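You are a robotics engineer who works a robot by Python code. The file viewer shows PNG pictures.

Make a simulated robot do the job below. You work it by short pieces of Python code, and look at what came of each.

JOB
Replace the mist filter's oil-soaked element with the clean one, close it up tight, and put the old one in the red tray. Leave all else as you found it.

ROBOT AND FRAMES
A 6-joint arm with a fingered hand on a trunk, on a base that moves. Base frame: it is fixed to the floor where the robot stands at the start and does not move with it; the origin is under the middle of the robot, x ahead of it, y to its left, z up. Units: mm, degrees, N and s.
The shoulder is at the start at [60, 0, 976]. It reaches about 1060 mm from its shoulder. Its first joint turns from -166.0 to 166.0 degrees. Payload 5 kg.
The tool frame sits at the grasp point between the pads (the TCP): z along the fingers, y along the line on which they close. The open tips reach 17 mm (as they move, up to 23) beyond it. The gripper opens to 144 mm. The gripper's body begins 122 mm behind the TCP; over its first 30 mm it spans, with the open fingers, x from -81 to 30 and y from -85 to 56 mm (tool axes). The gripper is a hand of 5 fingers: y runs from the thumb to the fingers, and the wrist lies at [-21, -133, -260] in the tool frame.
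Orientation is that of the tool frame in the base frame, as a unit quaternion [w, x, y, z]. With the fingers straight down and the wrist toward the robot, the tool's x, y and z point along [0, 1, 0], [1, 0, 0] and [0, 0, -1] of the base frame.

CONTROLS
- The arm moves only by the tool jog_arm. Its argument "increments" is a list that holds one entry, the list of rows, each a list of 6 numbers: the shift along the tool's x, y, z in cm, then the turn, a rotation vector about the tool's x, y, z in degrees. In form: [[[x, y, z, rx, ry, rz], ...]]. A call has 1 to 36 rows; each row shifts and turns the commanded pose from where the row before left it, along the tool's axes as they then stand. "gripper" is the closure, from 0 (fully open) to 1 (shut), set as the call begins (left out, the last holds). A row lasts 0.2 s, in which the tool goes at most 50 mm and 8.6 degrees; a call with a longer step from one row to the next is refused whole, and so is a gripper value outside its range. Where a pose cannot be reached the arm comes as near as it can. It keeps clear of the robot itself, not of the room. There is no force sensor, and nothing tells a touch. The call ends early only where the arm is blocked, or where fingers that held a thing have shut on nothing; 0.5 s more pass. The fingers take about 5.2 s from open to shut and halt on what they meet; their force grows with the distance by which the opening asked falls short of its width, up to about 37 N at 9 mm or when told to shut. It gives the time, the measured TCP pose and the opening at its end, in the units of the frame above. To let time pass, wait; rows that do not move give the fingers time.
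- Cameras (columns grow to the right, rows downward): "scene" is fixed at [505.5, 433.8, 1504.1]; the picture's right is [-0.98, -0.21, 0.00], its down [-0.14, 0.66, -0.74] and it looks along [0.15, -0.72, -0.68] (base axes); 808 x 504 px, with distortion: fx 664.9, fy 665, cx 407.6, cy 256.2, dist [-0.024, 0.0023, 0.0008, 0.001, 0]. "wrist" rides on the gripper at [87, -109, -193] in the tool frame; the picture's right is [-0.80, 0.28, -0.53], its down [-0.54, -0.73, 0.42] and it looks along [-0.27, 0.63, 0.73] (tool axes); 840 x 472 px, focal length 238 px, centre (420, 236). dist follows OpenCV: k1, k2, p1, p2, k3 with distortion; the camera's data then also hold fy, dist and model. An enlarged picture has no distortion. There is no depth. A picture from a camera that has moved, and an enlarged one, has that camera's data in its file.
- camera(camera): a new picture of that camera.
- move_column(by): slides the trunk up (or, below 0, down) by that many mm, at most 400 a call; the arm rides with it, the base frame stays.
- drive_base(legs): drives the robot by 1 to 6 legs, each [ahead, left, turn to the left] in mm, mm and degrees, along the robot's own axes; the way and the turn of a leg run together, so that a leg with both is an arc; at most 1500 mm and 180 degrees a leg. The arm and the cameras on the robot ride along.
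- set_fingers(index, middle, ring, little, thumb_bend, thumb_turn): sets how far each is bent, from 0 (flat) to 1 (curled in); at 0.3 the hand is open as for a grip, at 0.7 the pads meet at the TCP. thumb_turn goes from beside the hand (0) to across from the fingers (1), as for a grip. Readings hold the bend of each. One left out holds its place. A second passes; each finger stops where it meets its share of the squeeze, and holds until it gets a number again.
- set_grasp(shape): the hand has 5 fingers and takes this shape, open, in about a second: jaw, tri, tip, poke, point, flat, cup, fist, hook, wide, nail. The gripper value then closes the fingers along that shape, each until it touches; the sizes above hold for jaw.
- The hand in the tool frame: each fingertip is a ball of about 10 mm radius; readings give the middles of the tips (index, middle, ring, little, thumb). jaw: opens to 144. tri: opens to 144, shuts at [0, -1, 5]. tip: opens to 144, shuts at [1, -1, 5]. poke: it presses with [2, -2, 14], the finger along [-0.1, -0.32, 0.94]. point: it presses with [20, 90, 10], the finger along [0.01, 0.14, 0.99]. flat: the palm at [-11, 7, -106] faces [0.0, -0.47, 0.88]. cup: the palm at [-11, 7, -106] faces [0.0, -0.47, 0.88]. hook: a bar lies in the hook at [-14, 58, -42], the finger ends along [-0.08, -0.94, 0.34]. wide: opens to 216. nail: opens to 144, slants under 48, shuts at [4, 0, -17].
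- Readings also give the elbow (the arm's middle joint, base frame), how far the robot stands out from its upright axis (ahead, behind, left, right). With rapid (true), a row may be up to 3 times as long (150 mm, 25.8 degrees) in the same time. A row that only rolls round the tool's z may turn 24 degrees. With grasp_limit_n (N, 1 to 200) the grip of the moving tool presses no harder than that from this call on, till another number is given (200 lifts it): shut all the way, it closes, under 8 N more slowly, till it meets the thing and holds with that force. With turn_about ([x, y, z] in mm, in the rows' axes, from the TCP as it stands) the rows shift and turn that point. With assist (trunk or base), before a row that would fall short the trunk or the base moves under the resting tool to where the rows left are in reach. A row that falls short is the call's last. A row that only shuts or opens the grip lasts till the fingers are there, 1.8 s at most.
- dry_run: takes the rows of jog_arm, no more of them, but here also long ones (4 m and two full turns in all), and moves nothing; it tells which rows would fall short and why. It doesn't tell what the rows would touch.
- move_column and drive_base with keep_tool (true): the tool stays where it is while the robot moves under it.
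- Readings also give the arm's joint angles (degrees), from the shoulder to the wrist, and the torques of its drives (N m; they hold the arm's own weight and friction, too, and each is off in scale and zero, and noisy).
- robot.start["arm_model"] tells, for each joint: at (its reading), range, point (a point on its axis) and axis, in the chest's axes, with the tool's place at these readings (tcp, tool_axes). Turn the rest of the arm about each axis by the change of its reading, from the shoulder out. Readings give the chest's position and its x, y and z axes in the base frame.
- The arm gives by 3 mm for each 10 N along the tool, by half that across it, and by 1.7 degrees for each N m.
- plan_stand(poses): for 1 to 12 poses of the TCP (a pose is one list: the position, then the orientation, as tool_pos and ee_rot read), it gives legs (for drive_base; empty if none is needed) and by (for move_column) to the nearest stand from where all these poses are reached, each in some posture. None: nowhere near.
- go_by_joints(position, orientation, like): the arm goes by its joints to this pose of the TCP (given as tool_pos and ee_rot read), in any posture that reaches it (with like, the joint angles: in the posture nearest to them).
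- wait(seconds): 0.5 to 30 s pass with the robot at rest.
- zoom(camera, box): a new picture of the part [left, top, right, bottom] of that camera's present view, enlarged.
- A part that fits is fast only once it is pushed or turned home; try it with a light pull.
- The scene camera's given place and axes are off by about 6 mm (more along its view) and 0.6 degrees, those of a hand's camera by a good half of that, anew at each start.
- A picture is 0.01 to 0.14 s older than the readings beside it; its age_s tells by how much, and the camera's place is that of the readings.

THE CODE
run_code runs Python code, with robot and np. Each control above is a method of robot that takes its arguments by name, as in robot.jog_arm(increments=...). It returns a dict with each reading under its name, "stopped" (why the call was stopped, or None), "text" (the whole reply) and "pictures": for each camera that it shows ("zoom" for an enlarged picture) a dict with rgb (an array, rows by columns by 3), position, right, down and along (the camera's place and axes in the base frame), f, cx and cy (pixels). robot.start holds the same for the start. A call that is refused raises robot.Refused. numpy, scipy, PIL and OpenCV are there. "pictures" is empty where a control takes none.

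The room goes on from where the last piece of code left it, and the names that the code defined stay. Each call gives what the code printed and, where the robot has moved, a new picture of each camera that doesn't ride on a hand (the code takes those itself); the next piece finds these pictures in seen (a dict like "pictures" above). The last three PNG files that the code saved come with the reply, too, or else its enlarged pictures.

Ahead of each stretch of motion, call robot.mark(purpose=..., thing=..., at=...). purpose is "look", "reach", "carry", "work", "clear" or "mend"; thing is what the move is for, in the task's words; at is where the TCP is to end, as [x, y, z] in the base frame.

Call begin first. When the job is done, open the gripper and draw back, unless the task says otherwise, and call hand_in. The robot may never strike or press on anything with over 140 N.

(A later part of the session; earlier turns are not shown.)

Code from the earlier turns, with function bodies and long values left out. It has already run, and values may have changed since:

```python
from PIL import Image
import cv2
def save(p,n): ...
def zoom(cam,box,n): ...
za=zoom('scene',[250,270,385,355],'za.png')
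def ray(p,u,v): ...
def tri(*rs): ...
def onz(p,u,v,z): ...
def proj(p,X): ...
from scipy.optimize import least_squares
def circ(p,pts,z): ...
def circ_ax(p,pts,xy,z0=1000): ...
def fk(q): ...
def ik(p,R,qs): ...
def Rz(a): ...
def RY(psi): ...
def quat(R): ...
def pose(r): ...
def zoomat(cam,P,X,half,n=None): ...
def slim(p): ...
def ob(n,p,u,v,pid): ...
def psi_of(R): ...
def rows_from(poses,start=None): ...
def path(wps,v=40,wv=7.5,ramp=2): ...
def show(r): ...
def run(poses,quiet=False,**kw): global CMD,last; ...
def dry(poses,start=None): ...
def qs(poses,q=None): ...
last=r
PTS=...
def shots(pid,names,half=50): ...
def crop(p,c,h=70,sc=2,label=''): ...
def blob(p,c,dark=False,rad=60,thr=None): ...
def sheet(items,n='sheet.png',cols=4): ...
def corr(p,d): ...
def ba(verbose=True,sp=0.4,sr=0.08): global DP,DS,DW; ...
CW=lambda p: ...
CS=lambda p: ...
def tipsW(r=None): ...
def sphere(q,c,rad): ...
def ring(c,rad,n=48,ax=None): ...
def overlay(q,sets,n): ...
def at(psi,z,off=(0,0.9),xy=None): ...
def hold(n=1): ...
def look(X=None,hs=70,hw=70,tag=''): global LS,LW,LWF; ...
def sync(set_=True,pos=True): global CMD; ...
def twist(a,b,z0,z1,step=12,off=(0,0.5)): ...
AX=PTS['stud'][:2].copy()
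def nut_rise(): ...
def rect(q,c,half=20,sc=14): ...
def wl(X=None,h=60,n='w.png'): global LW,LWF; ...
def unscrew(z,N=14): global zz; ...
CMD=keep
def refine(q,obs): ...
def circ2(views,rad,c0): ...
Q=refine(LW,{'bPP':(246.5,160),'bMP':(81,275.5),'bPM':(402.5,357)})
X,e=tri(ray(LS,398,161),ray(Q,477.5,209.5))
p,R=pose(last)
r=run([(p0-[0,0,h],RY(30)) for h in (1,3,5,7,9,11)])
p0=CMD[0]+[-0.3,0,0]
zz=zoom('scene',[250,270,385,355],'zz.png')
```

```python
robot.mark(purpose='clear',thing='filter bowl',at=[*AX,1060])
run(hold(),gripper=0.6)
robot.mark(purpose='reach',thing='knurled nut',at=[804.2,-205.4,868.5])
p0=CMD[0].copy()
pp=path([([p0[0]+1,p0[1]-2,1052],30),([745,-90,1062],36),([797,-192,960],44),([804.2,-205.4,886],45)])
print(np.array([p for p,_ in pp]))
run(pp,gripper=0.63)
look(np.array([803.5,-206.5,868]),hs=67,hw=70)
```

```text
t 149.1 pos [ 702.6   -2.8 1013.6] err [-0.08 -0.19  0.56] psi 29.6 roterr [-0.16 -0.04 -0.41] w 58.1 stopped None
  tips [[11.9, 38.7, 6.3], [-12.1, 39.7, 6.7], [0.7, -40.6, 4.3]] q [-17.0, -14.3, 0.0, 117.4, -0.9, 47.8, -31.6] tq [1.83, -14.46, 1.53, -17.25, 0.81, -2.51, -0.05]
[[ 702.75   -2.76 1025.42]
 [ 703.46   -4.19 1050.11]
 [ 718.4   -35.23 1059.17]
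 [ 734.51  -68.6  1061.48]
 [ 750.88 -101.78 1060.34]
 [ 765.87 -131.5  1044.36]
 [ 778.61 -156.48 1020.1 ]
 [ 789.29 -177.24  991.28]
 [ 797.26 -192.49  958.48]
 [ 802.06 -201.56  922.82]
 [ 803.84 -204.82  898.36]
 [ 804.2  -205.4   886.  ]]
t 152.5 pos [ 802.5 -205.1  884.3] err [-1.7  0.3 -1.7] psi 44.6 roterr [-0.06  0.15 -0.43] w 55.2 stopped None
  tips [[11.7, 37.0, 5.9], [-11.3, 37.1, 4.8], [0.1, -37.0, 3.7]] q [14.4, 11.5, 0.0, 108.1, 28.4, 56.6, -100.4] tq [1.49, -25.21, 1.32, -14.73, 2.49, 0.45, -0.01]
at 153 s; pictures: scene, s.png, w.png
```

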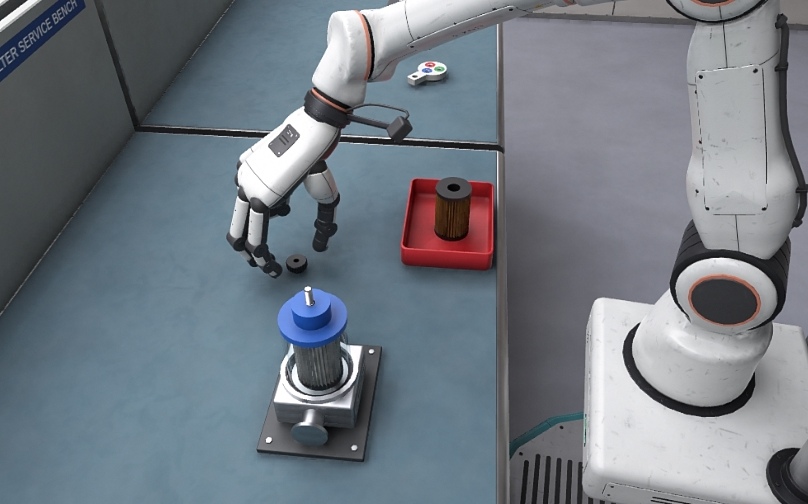

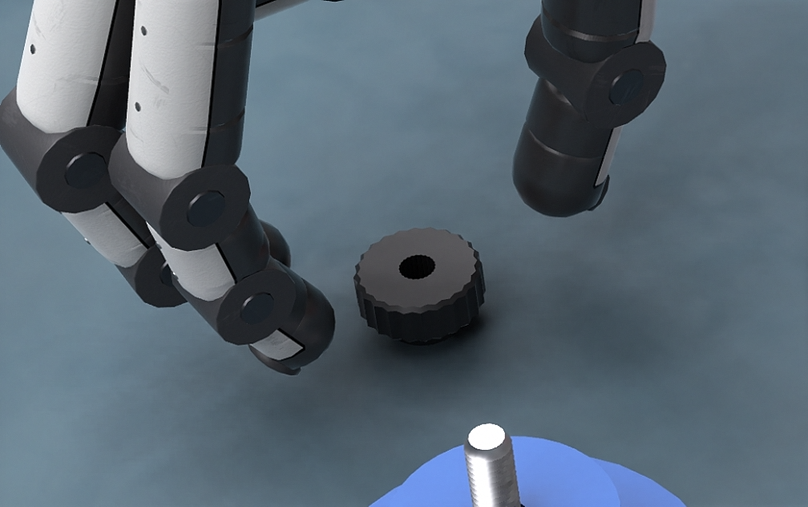

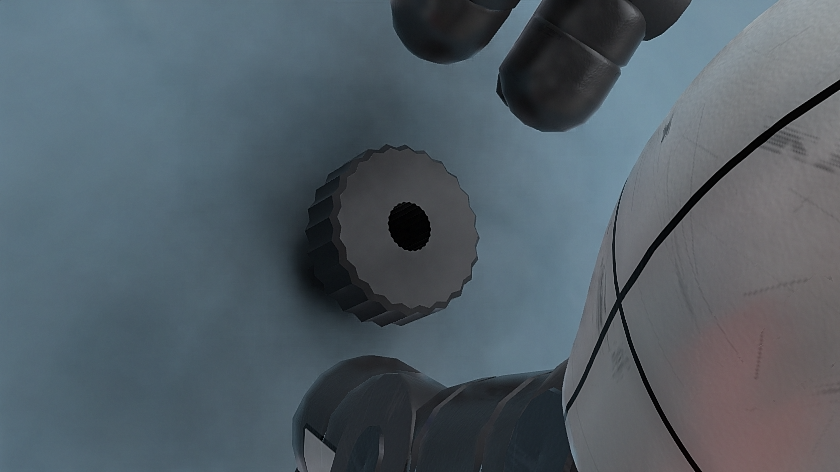

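```python
X,e=tri(ray(LS,417,267),ray(LW,409.5,226.5));p,R=pose(last);print(X,e,R.T@(X-p),R.T@(onz(LW,409.5,226.5,868)-p))
rel=(X+onz(LW,409.5,226.5,868))/2-p
mv=rel-R@np.array([-1.0,-1.3,0]);mv[2]=868.0-p[2]-0.5;print(mv)
p0=CMD[0].copy()
run([(p0+mv*np.array([min(1,f_*1.4),min(1,f_*1.4),f_]),RY(45)) for f_ in (0.35,0.7,0.92,1)],gripper=0.72)
run(hold(),gripper=1,grasp_limit_n=14)
look(np.array([803.5,-206.5,868]),hs=67,hw=70)
```

```text
[ 802.22 -204.49  868.79] [0.55, 0.55] [ 0.61  0.27 15.51] [ 0.79  0.27 16.3 ]
[ -0.12   2.3  -16.8 ]
t 153.8 pos [ 802.5 -204.5  868. ] err [-1.58 -1.4  -1.2 ] psi 44.5 roterr [-0.12  0.3  -0.54] w 39.1 stopped None
  tips [[12.5, 26.8, 4.8], [-11.2, 28.6, 6.0], [0.5, -26.1, 3.2]] q [14.1, 12.6, 0.0, 109.1, 30.3, 54.7, -101.6] tq [2.23, -22.94, 1.38, -13.58, 1.68, 0.41, -0.08]
t 155.5 pos [ 802.5 -202.8  869. ] err [-1.58  0.3  -0.2 ] psi 44.5 roterr [-0.17  0.19 -0.54] w 19.3 stopped None
  tips [[12.8, 17.6, 5.7], [-11.9, 19.1, 6.5], [-0.1, -23.0, 3.6]] q [14.1, 12.6, 0.0, 109.0, 30.0, 54.7, -101.3] tq [1.53, -22.74, 1.34, -13.13, 2.29, 0.39, -0.11]
at 155 s; pictures: scene, s.png, w.png
```

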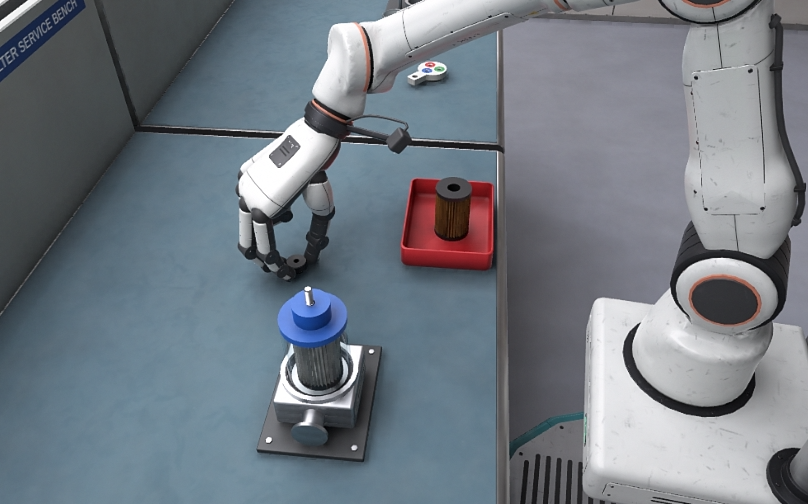

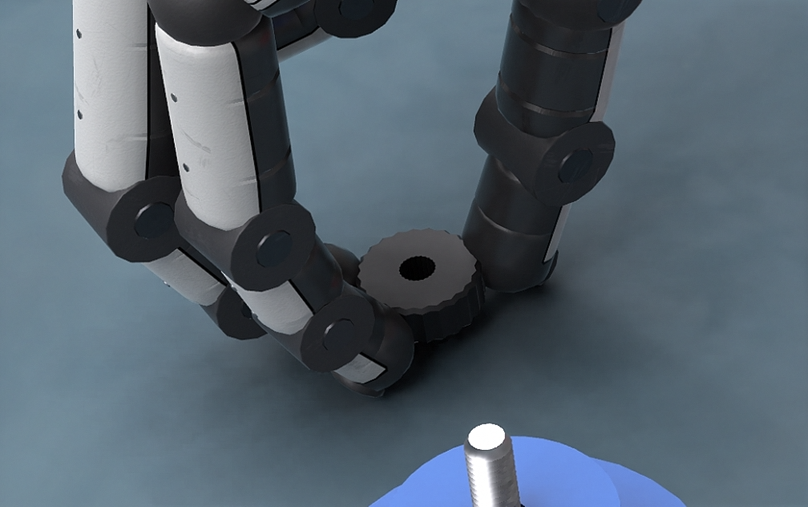

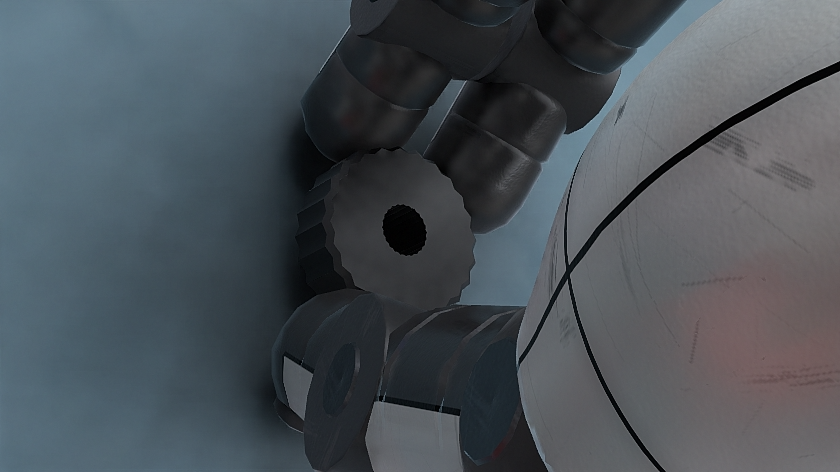

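```python
robot.mark(purpose='carry',thing='knurled nut',at=list(at(50,1038,(-1,-1))))
p0=CMD[0].copy()
pp=path([(p0+[0,0,30],45),([770,-140,1040],47),([715,-30,1074],50),(at(50,1066,(-1,-1)),50)],ramp=3)
print(np.array([p for p,_ in pp]))
run(pp)
look(np.array([*AX,1048]),hs=67,hw=70)
LW2=CW(zoomat('wrist',CW(LWF),[*AX,960],110,'w2.png'))
```

```text
[[ 804.08 -203.1   879.09]
 [ 804.08 -203.1   898.86]
 [ 802.34 -199.94  928.24]
 [ 796.24 -188.8   965.64]
 [ 787.22 -172.22 1000.35]
 [ 775.39 -150.19 1030.87]
 [ 759.89 -120.44 1051.42]
 [ 743.07  -87.1  1064.36]
 [ 725.89  -52.4  1072.26]
 [ 712.98  -25.79 1073.77]
 [ 704.8    -8.41 1069.23]
 [ 700.86    0.07 1066.  ]]
t 158.9 pos [ 700.2    2.4 1066.1] err [-0.66  2.33  0.1 ] psi 49.7 roterr [-0.11  0.04 -0.35] w 20.0 stopped None
  tips [[11.4, 18.4, 5.1], [-12.6, 18.4, 4.7], [-0.1, -23.0, 3.6]] q [-11.9, -10.7, 0.0, 106.9, 8.6, 65.8, -65.4] tq [2.15, -16.47, 1.5, -16.88, 2.23, -1.33, -0.05]
at 159 s; pictures: scene, s.png, w.png, w2.png
```

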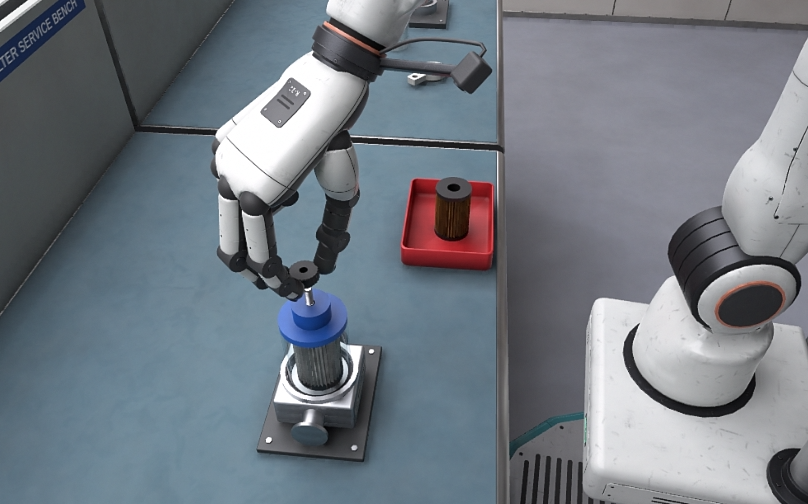

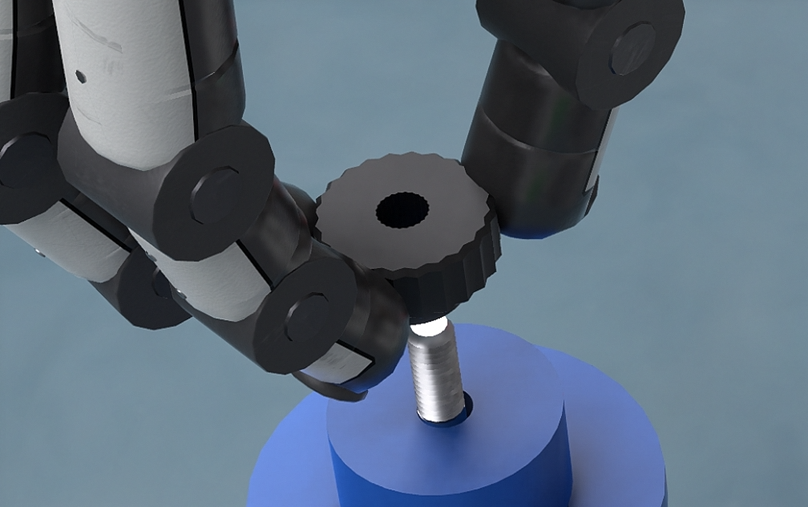

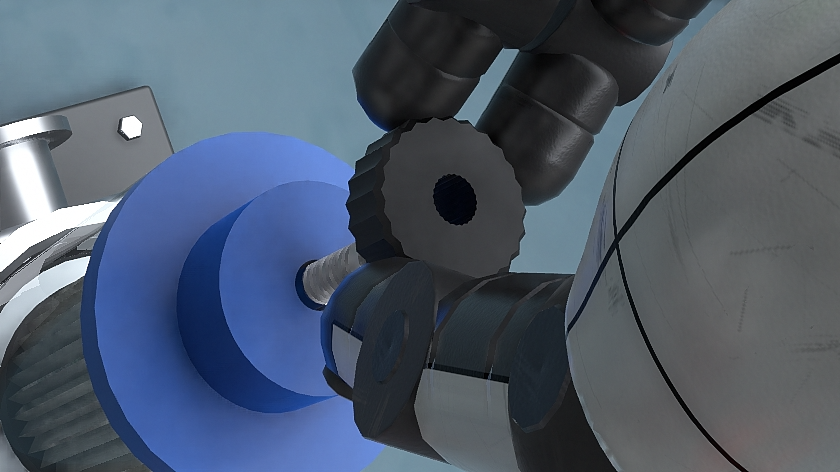

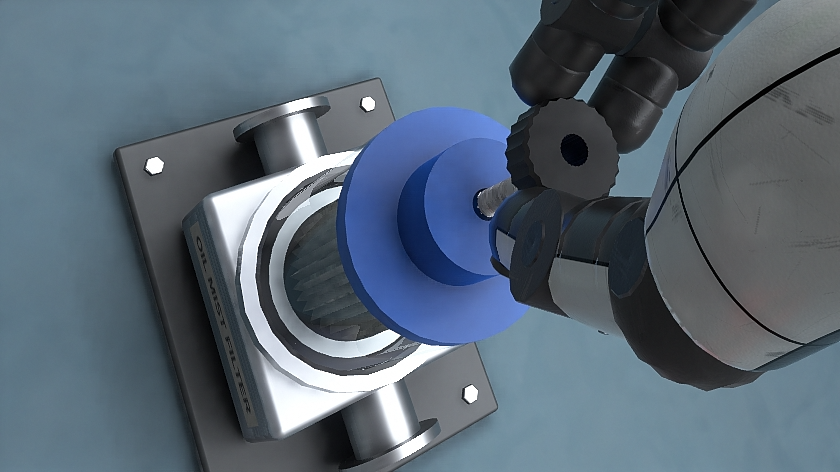

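```python
cb,e=circ(LS,[(327,428),(345,463),(385,487),(440,495),(500,481),(545,448),(564,402),(548,362),(505,332),(465,324)],1015.4);print('boss',cb,e)
BOSS=np.array([cb[0],cb[1],1015.4])
bpts=[(219,272),(228,235),(250,201),(280,185),(315,181),(345,187),(226,320),(250,365),(285,391),(320,398)]
def f(d):
    q=corr(LW,d);q2=corr(LW2,d)
    return np.r_[np.ravel([proj(q2,PTS[n])[0]-uv for n,uv in {'bPP':(367.5,104),'bMP':(154.5,165.5),'bMM':(471,393.5)}.items()])/0.8,
      (np.linalg.norm(np.array([onz(q,u,v,1015.4)[:2] for u,v in bpts])-cb[:2],axis=1)-19.95)/0.15,d/[1,1,1,.25,.25,.25]]
r_=least_squares(f,np.zeros(6));print(r_.x,r_.fun);Q=corr(LW,r_.x)
X,e=tri(ray(LS,402.5,210),ray(Q,455,199));print(X,e,X[:2]-AX)
p,R=pose(last);print(R.T@(X-p))
im=np.hstack([rect(LS,X),rect(Q,X)])
for ox in (0,560):
    for rr in (4.2,14.3): cv2.circle(im,(280+ox,280),int(rr*14),(255,0,0),1,cv2.LINE_AA)
Image.fromarray(im).save('r.png')
overlay(Q,[ring([*AX,1015.4],4),ring([*AX,1025],4),ring([*AX,X[2]],4.2),ring(BOSS,20)],'o.png')
```

```text
boss [700.2   -1.15  19.84] 0.22219600337438195
[ 43.75 -58.37  15.53 -14.6   -1.82  17.33] [  8.82 -48.58  55.72  39.57 -91.87  65.66   1.04   1.51   3.95   0.07  -3.89  -4.69   1.01   7.86  13.6   15.97  43.75 -58.37  15.53 -58.4   -7.29
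  69.32]
[ 706.53   -0.   1064.56] [4.89, 4.89] [5.55 1.34]
[-6.38  2.27  1.54]
at 159 s; pictures: r.png, o.png
```

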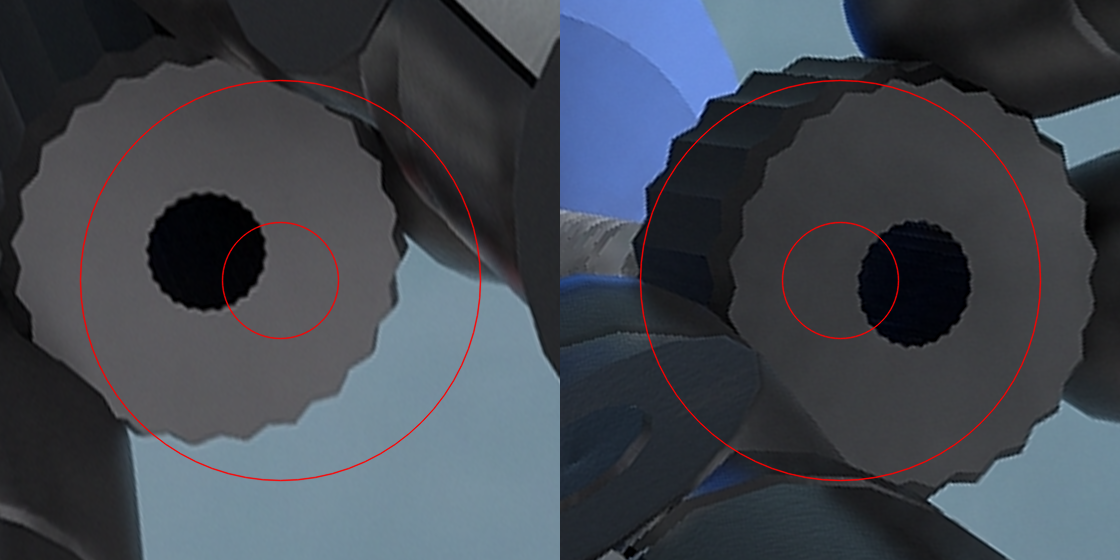

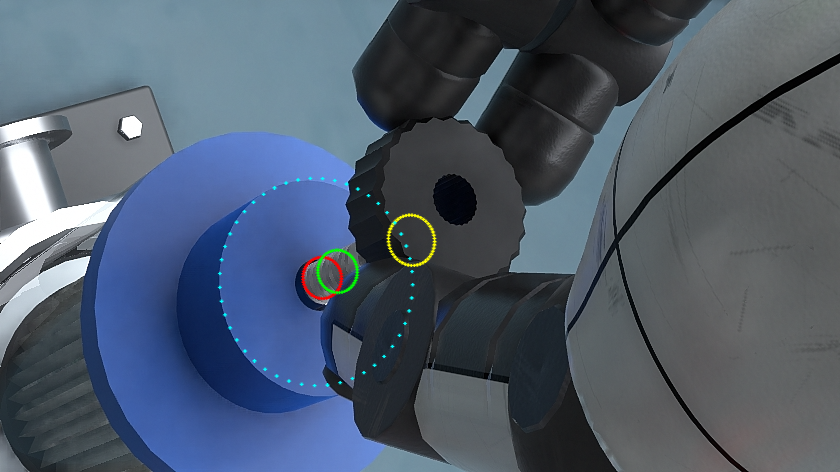

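```python
def f(d):
    q=corr(LW,d);q2=corr(LW2,d)
    return np.r_[np.ravel([proj(q2,PTS[n])[0]-uv for n,uv in {'bPP':(367.5,104),'bMP':(154.5,165.5),'bPM':(471,393.5)}.items()])/0.8,
      (np.linalg.norm(np.array([onz(q,u,v,1015.4)[:2] for u,v in bpts])-cb[:2],axis=1)-19.95)/0.15,d/[1,1,1,.25,.25,.25]]
r_=least_squares(f,np.zeros(6));print(r_.x,r_.fun);Q=corr(LW,r_.x)
X,e=tri(ray(LS,402.5,210),ray(Q,455,199));print(X,e,X[:2]-AX)
p,R=pose(last);print(R.T@(X-p))
im=np.hstack([rect(LS,X),rect(Q,X)]);im=np.clip(im*1.6,0,255).astype(np.uint8)
for ox in (0,560):
    for rr in (4.2,14.3): cv2.circle(im,(280+ox,280),int(rr*14),(255,0,0),1,cv2.LINE_AA)
Image.fromarray(im).save('r.png')
overlay(Q,[ring([*AX,1015.4],4),ring([*AX,1025],4),ring([*AX,X[2]],4.2),ring(BOSS,20),ring(X-[0,0,1],15),ring(X-[0,0,10],15)],'o.png')
overlay(LS,[ring([*AX,X[2]],4.2),ring(X-[0,0,1],15),ring(X-[0,0,10],15)],'o2.png')
```

```text
[ 1.78 -0.59  2.91  0.01 -0.03 -0.09] [ 1.2  -1.05 -1.73  0.25 -0.14  0.66 -0.06 -0.32  1.79 -0.16  0.02  3.44 -0.9   1.84  2.41  1.41  1.78 -0.59  2.91  0.04 -0.14 -0.36]
[ 701.14    2.05 1064.42] [0.11, 0.11] [0.16 3.39]
[-0.94  0.35  1.68]
at 159 s; pictures: r.png, o.png, o2.png
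```

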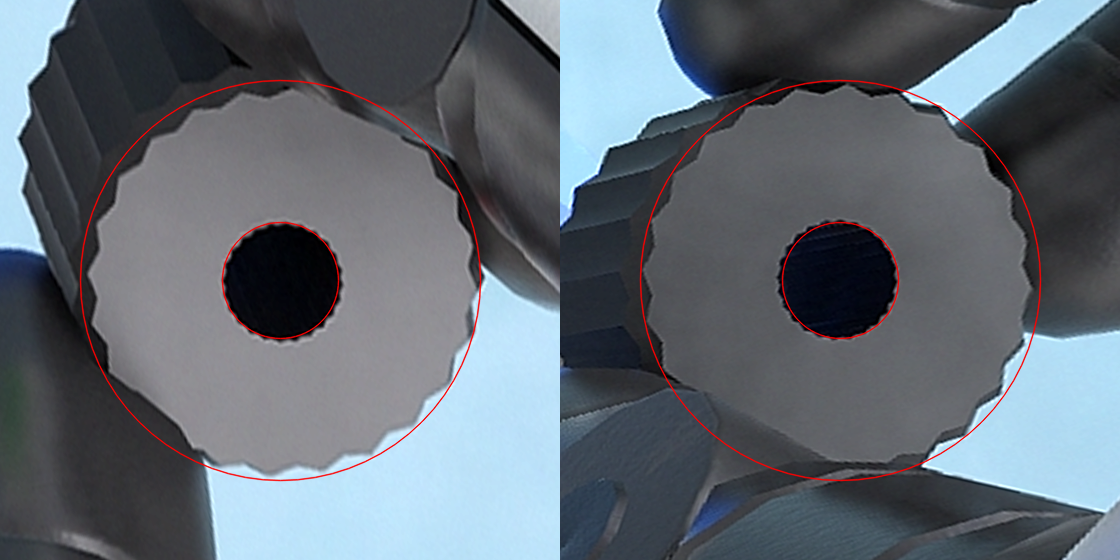

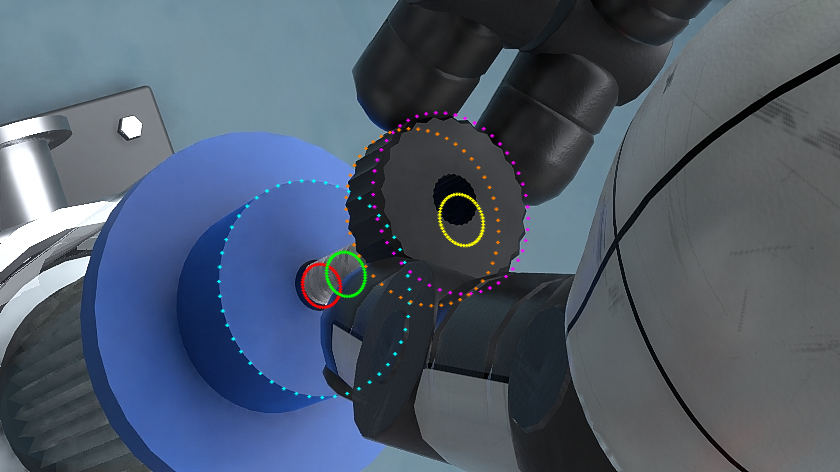

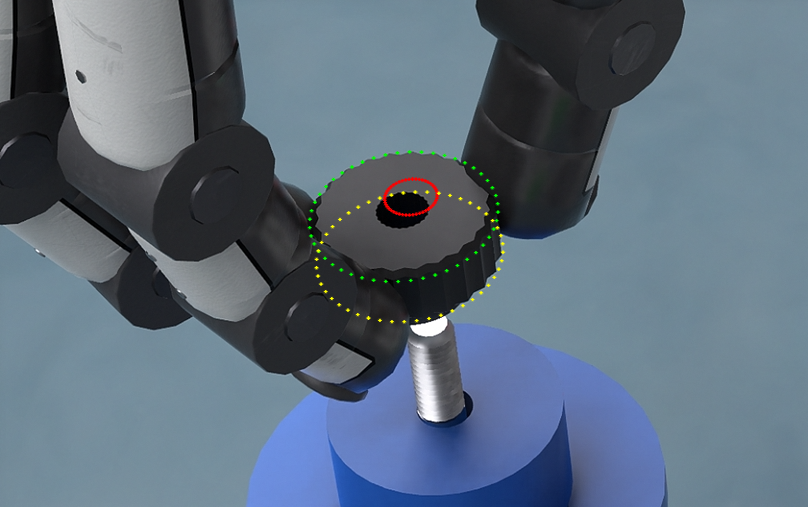

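```python
p0=CMD[0].copy()
run([(p0+np.array([-0.1*a,-3.3*a,-h]),RY(50)) for a,h in ((0.6,3.5),(1,7),(1,9.5))])
look(np.array([*AX,1048]),hs=67,hw=70)
LW2=CW(zoomat('wrist',CW(LWF),[*AX,960],110,'w2.png'))
```

```text
t 159.8 pos [ 699.6   -1.7 1056.1] err [-1.16  1.53 -0.4 ] psi 49.7 roterr [-0.04 -0.11 -0.35] w 20.0 stopped None
  tips [[11.4, 18.4, 5.1], [-12.6, 18.4, 4.7], [-0.1, -23.0, 3.6]] q [-11.1, -10.9, 0.0, 108.2, 9.7, 64.9, -66.6] tq [1.5, -16.44, 1.2, -16.97, 2.07, -1.24, -0.01]
at 160 s; pictures: scene, s.png, w.png, w2.png
```

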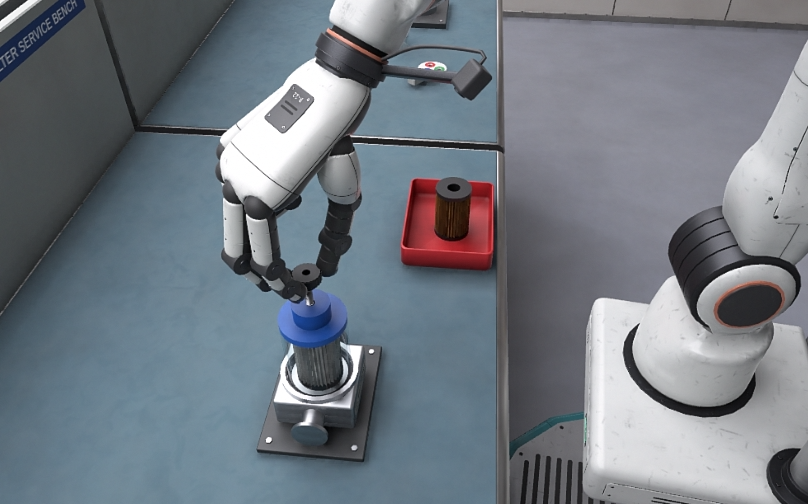

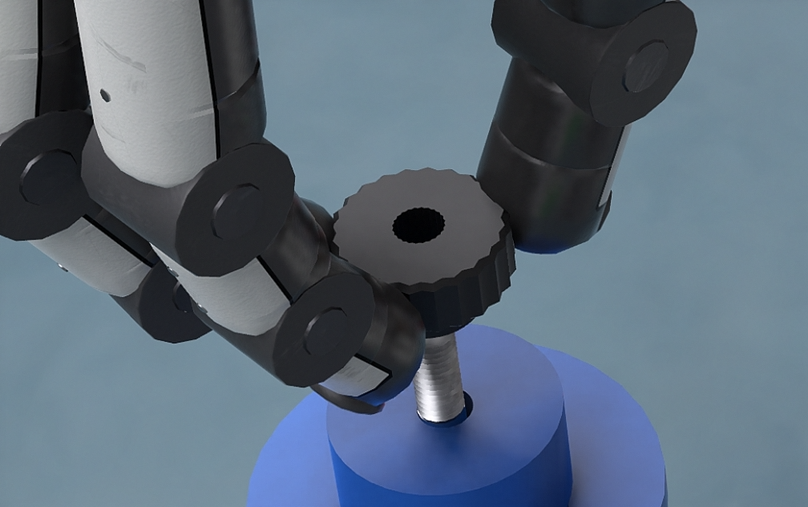

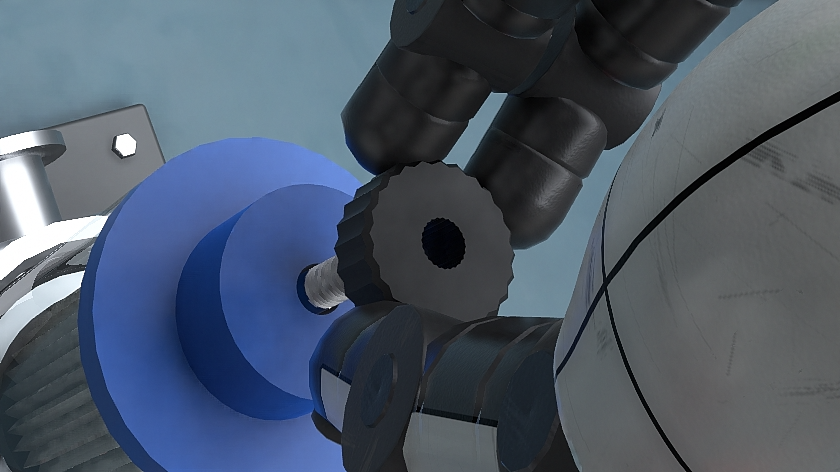

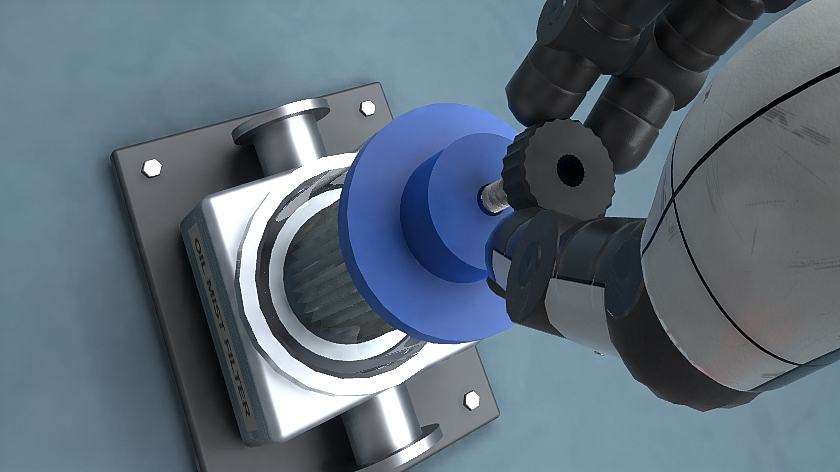

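```python
from scipy.ndimage import map_coordinates
def edges(q,c,rad,angs,w=1.5):
    g=cv2.GaussianBlur(q['rgb'].astype(np.float32),(0,0),0.8);out=[]
    for a in np.radians(angs):
        rr=np.linspace(rad-w,rad+w,61);uv=proj(q,np.array(c)+np.c_[rr*np.cos(a),rr*np.sin(a),0*rr])
        v=np.array([map_coordinates(g[...,k],[uv[:,1],uv[:,0]],order=1) for k in range(3)]);d=np.linalg.norm(v[:,4:]-v[:,:-4],axis=0)
        out.append(uv[2+int(np.argmax(d))])
    return np.array(out)
bp=edges(LW,BOSS,19.9,np.arange(85,255,8))
def f(d):
    q=corr(LW,d);q2=corr(LW2,d)
    return np.r_[np.ravel([proj(q2,PTS[n])[0]-uv for n,uv in {'bPP':(367.5,107.5),'bMP':(152,168),'bPM':(472.5,399.5)}.items()])/1,
      (np.linalg.norm(np.array([onz(q,u,v,1015.4)[:2] for u,v in bp])-cb[:2],axis=1)-19.87)/0.15,d/[1,1,1,.25,.25,.25]]
r_=least_squares(f,np.zeros(6),loss='soft_l1');print(r_.x,r_.fun);Q=corr(LW,r_.x)
X,e=tri(ray(LS,418.5,225),ray(Q,443.5,243));print(X,e,X[:2]-AX)
p,R=pose(last);print(R.T@(X-p))
overlay(Q,[ring([*AX,1015.4],4),ring([*AX,1025],4),ring([*AX,X[2]],4.2),ring(BOSS,20)],'o.png')
overlay(LS,[ring([*AX,X[2]],4.2),ring([*AX,1015.4],4)],'o2.png')
```

```text
[ 0.08 -0.18  0.6   0.08  0.22  0.01] [  0.57   0.52   0.02   0.3   -0.39  -0.19  -0.69  -0.43  -0.55  -0.7   -0.18   2.38   0.34   1.05   0.55   1.19   0.98   0.29  -0.22 -13.56  -4.63
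  -0.51  -1.19  -1.67  -0.29   1.94   1.32   1.51   0.08  -0.18   0.6    0.33   0.89   0.05]
[ 701.46   -3.98 1055.34] [0.09, 0.09] [ 0.47 -2.64]
[-2.89 -0.54  0.76]
at 160 s; pictures: o.png, o2.png
```

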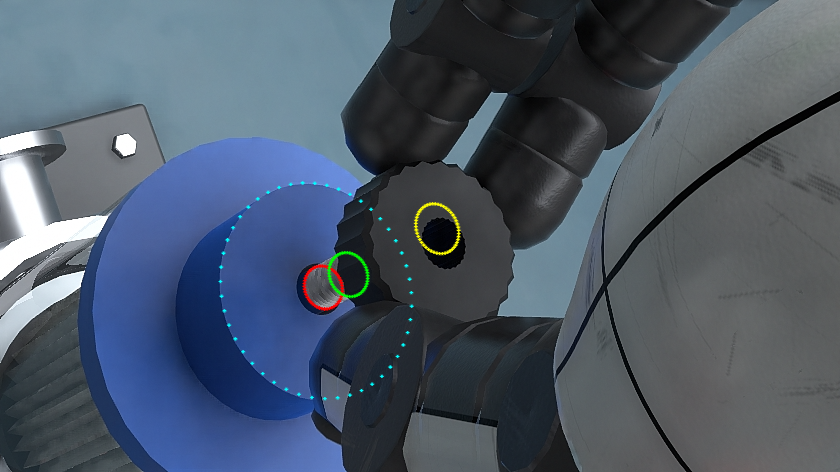

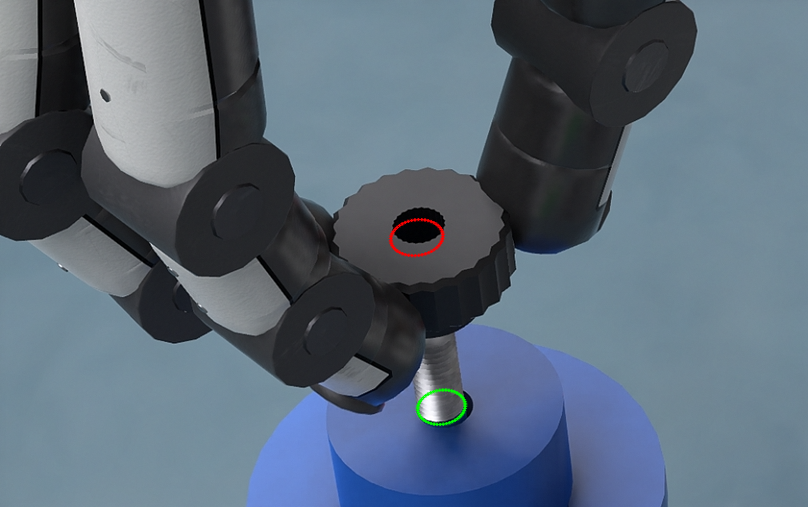

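```python
def darkc(q,X,rad=42):
    c=proj(q,X)[0];g=cv2.GaussianBlur(q['rgb'][...,:2].astype(np.float32).mean(2),(0,0),0.8)
    for it in range(3):
        yy,xx=np.mgrid[:g.shape[0],:g.shape[1]];m=(xx-c[0])**2+(yy-c[1])**2<rad**2
        b=(g<(np.percentile(g[m],10)+np.percentile(g[m],75))/2)&m;c=np.array([xx[b].mean(),yy[b].mean()])
    return c
def boltc(q,n):
    c=proj(q,PTS[n])[0];return blob(q,c,rad=16,thr=0.72)
def nutpos(X0):
    global Q,LW2
    look(np.array([*AX,1048]),hs=67,hw=70);LW2=CW(zoomat('wrist',CW(LWF),[*AX,960],110))
    bo={n:boltc(LW2,n) for n in ('bPP','bMP','bPM')};bp=edges(LW,BOSS,19.9,np.arange(85,255,8),2)
    def f(d):
        q=corr(LW,d);q2=corr(LW2,d)
        return np.r_[np.ravel([proj(q2,PTS[n])[0]-uv for n,uv in bo.items()]),(np.linalg.norm(np.array([onz(q,u,v,1015.4)[:2] for u,v in bp])-cb[:2],axis=1)-19.87)/0.15,d/[1,1,1,.25,.25,.25]]
    r_=least_squares(f,np.zeros(6),loss='soft_l1');Q=corr(LW,r_.x)
    a,b=darkc(LS,X0),darkc(Q,X0);X,e=tri(ray(LS,*a),ray(Q,*b));print(r_.x,a,b,'nut',X,e,'off',X[:2]-AX)
    overlay(Q,[ring([*AX,1015.4],4),ring([*AX,X[2]],4.2),ring(BOSS,20)],'w.png');overlay(LS,[ring([*AX,X[2]],4.2)],'s.png')
    return X
p0=CMD[0].copy()
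run([(p0+np.array([-0.4,2.0,-1])*a,RY(50)) for a in (0.25,0.5,0.75,0.92,1)])
X=nutpos(np.array([*AX,1054.3]))
```

```text
t 160.9 pos [ 700.6   -1.2 1055.2] err [ 0.24  0.03 -0.3 ] psi 49.7 roterr [-0.11  0.04 -0.35] w 20.0 stopped None
  tips [[11.4, 18.4, 5.1], [-12.6, 18.4, 4.7], [-0.1, -23.0, 3.6]] q [-11.4, -10.8, 0.0, 108.3, 9.7, 64.6, -66.3] tq [1.95, -16.16, 1.4, -16.89, 2.21, -1.12, -0.06]
[ 1.29 -0.43  1.63 -0.03  0.01 -0.08] [416.33 238.81] [432.83 234.53] nut [ 701.33   -2.08 1054.03] [0.1, 0.1] off [ 0.34 -0.74]
at 161 s; pictures: scene, w.png, s.png
```

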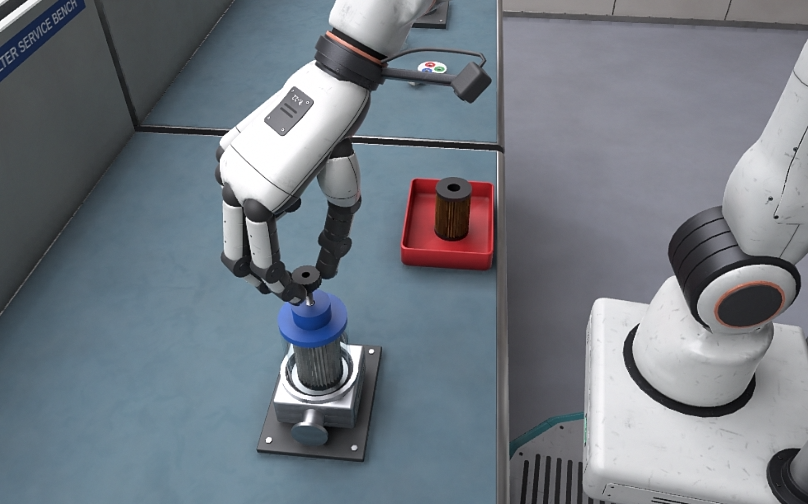

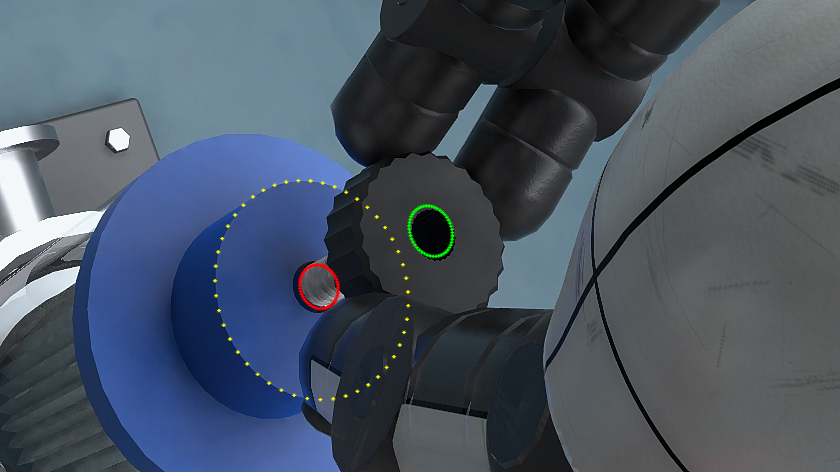

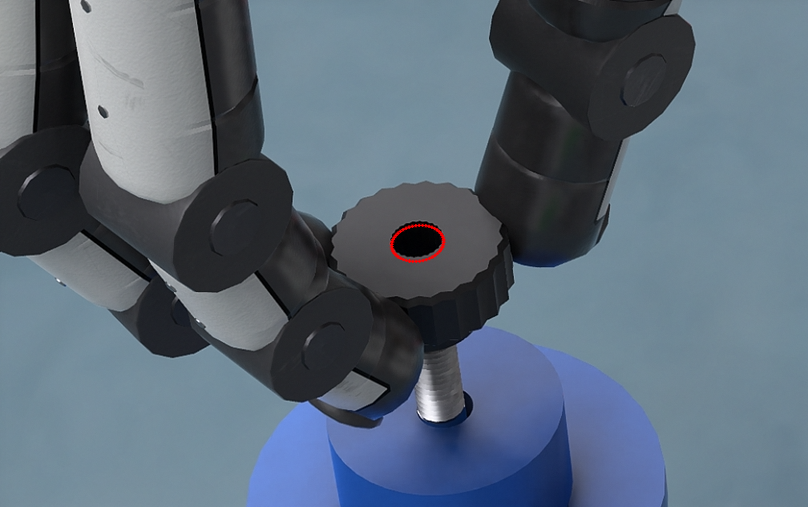

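```python
p0=CMD[0]+[-0.3,0.6,0]
r=run([(p0-[0,0,h],RY(50)) for h in (0.5,1.5,2.7,4,5.5,7)])
X=nutpos(np.array([*AX,1047.]))
if X[2]<1048.5:
    run([(p0-[0,0,h],RY(50)) for h in (9.5,12.5,15,16.5)])
    X=nutpos(np.array([*AX,1037.5]))
```

```text
t 162.4 pos [ 699.6    0.6 1047.9] err [-0.46  1.23 -0.6 ] psi 49.7 roterr [-0.11  0.04 -0.35] w 20.1 stopped None
  tips [[11.4, 18.4, 5.1], [-12.6, 18.4, 4.7], [-0.1, -23.0, 3.6]] q [-11.4, -10.7, 0.0, 109.2, 10.3, 63.6, -66.6] tq [2.48, -15.85, 1.31, -16.66, 1.89, -1.47, -0.1]
[-0.76  0.6  -7.53  0.36  0.68  0.17] [419.98 268.34] [405.92 248.3 ] nut [ 701.87   -3.51 1045.5 ] [0.41, 0.41] off [ 0.88 -2.17]
t 163.5 pos [ 699.8    0.1 1038. ] err [-0.26  0.73 -1.  ] psi 49.7 roterr [-0.11  0.04 -0.35] w 20.1 stopped None
  tips [[12.0, 19.0, 5.2], [-12.6, 18.4, 4.7], [-0.1, -23.0, 3.6]] q [-11.5, -10.7, 0.0, 110.5, 11.2, 62.1, -66.8] tq [2.08, -16.02, 1.23, -16.71, 1.72, -1.08, -0.03]
[ 0.11 -0.42 -1.61  0.2   0.23 -0.06] [426.27 309.02] [380.55 259.55] nut [ 701.12   -1.58 1038.33] [0.15, 0.15] off [ 0.13 -0.23]
at 164 s; pictures: scene, w.png, s.png
```

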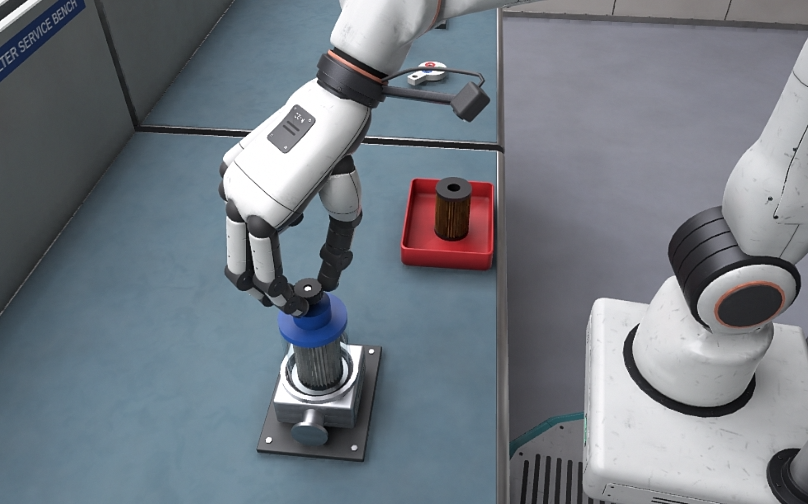

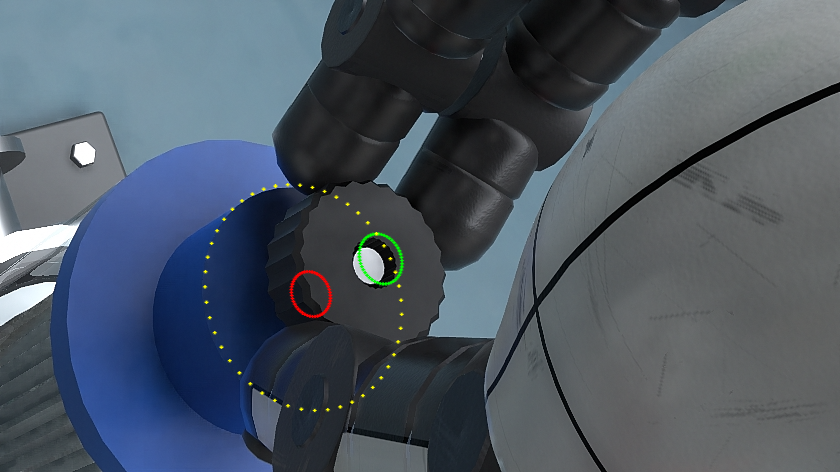

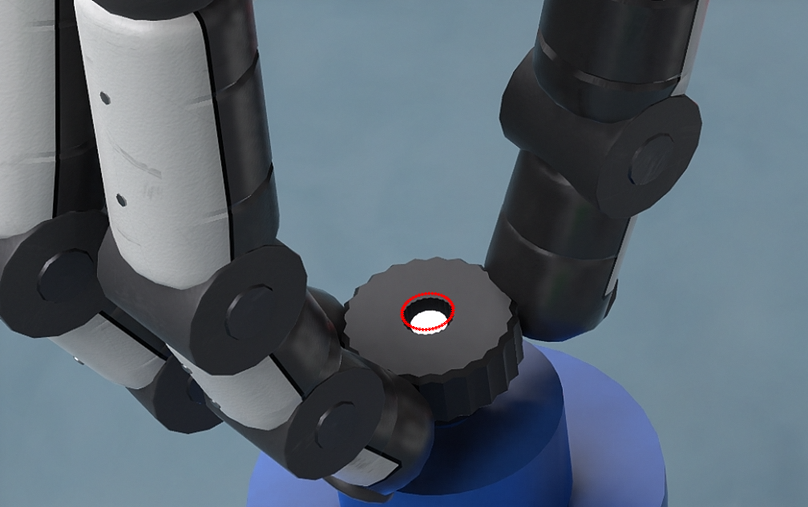

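```python
robot.mark(purpose='work',thing='screw the knurled nut down',at=list(at(-100,1036)))
off=(-1.1,0)
run([(at(50,1037.8,off),RY(50)),(at(50,1037,off),RY(50))]+twist(50,-100,1037,1035.6,step=10,off=off))
zz=CS(zoom('scene',[250,270,385,355],'zz.png'));wl()
```

```text
t 167.8 pos [ 701.6   -0.5 1035.2] err [-0.47  1.03 -0.4 ] psi -100.1 roterr [-0.25 -0.21 -0.1 ] w 20.5 stopped None
  tips [[12.5, 18.2, 5.3], [-11.4, 18.8, 4.6], [-0.4, -22.4, 3.6]] q [-36.1, 17.4, 0.0, 78.7, -82.7, 142.7, 76.7] tq [3.65, -22.15, 1.18, -12.77, -3.33, -1.67, 0.07]
at 168 s; pictures: scene, zz.png, w.png
```

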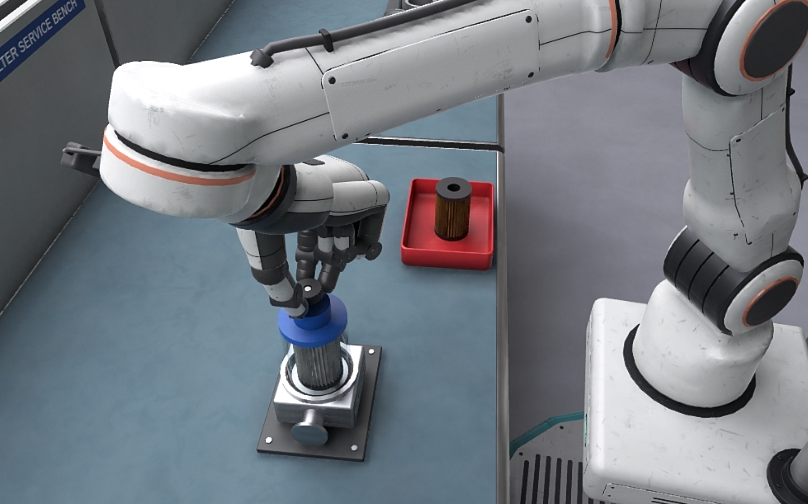

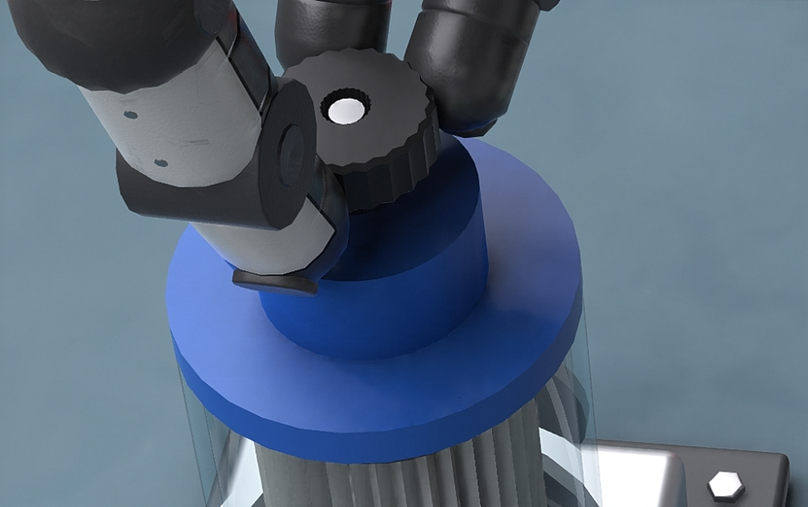

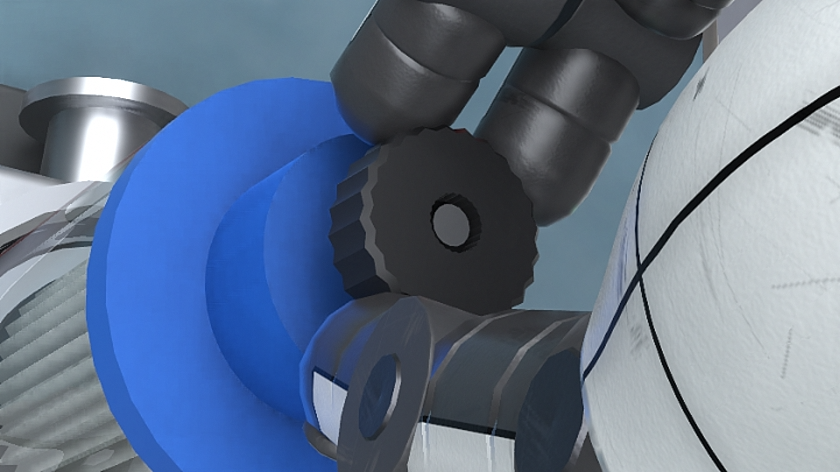

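```python
CROPS=[zz['rgb'][40:240,270:470]]
def screw(z,N=14,step=12,end=-100,off=(-0.5,0)):
    global zz
    robot.mark(purpose='work',thing='screw the knurled nut down',at=list(at(end,z-1)))
    s0=psi_of(CMD[1])
    run(hold()+twist(s0,125,z,z,step=20,off=off),gripper=0.7)
    run(hold(),gripper=1,grasp_limit_n=N,quiet=True)
    run(twist(125,end,z,z-1.0*(125-end)/225,step=step,off=off))
    zz=CS(robot.zoom(camera='scene',box=[250,270,385,355])['pictures']['zoom']);CROPS.append(zz['rgb'][40:240,270:470])
    Image.fromarray(cv2.resize(np.hstack(CROPS[-3:]+[za['rgb'][40:240,270:470]]),None,fx=2,fy=2,interpolation=cv2.INTER_CUBIC)).save('cmp.png')
screw(1037.2);screw(1036.4);wl()
```

```text
t 173.1 pos [ 699.6   -2.  1037.1] err [-0.98 -0.37 -0.1 ] psi 124.6 roterr [ 0.03 -0.11 -0.45] w 44.6 stopped None
  tips [[12.0, 31.4, 5.0], [-11.7, 32.1, 5.3], [0.2, -32.2, 4.0]] q [-9.8, 15.9, 0.0, 80.6, -9.2, 123.3, -157.0] tq [2.23, -26.0, 1.14, -13.65, 3.06, 2.7, -0.04]
t 179.5 pos [ 700.6    0.5 1035.6] err [-0.88  1.93 -0.6 ] psi -100.6 roterr [-0.23  0.02 -0.55] w 20.7 stopped None
  tips [[12.3, 18.2, 6.3], [-12.7, 19.9, 6.6], [-0.7, -23.5, 3.7]] q [-36.0, 17.6, 0.0, 78.5, -82.6, 143.0, 76.7] tq [2.54, -26.52, 1.24, -13.53, -3.06, -0.67, -0.02]
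t 184.5 pos [ 699.1   -0.2 1034.2] err [-1.48  1.43 -2.2 ] psi 124.7 roterr [ 0.11  0.03 -0.31] w 43.1 stopped None
  tips [[13.6, 31.5, 6.0], [-12.9, 31.3, 5.3], [0.7, -32.6, 3.7]] q [-9.9, 15.9, 0.0, 80.9, -8.9, 122.9, -157.0] tq [2.49, -25.51, 1.3, -14.28, 2.94, 2.73, 0.0]
t 190.9 pos [ 701.2    1.1 1033.1] err [-0.28  2.53 -2.3 ] psi -100.2 roterr [-0.13 -0.22 -0.21] w 20.2 stopped None
  tips [[11.8, 18.4, 5.9], [-12.3, 19.9, 5.4], [-0.4, -22.7, 3.8]] q [-36.2, 17.2, 0.0, 79.2, -82.0, 142.0, 77.5] tq [2.77, -26.52, 1.34, -13.34, -3.07, -0.25, -0.06]
at 191 s; pictures: scene, cmp.png, w.png
```

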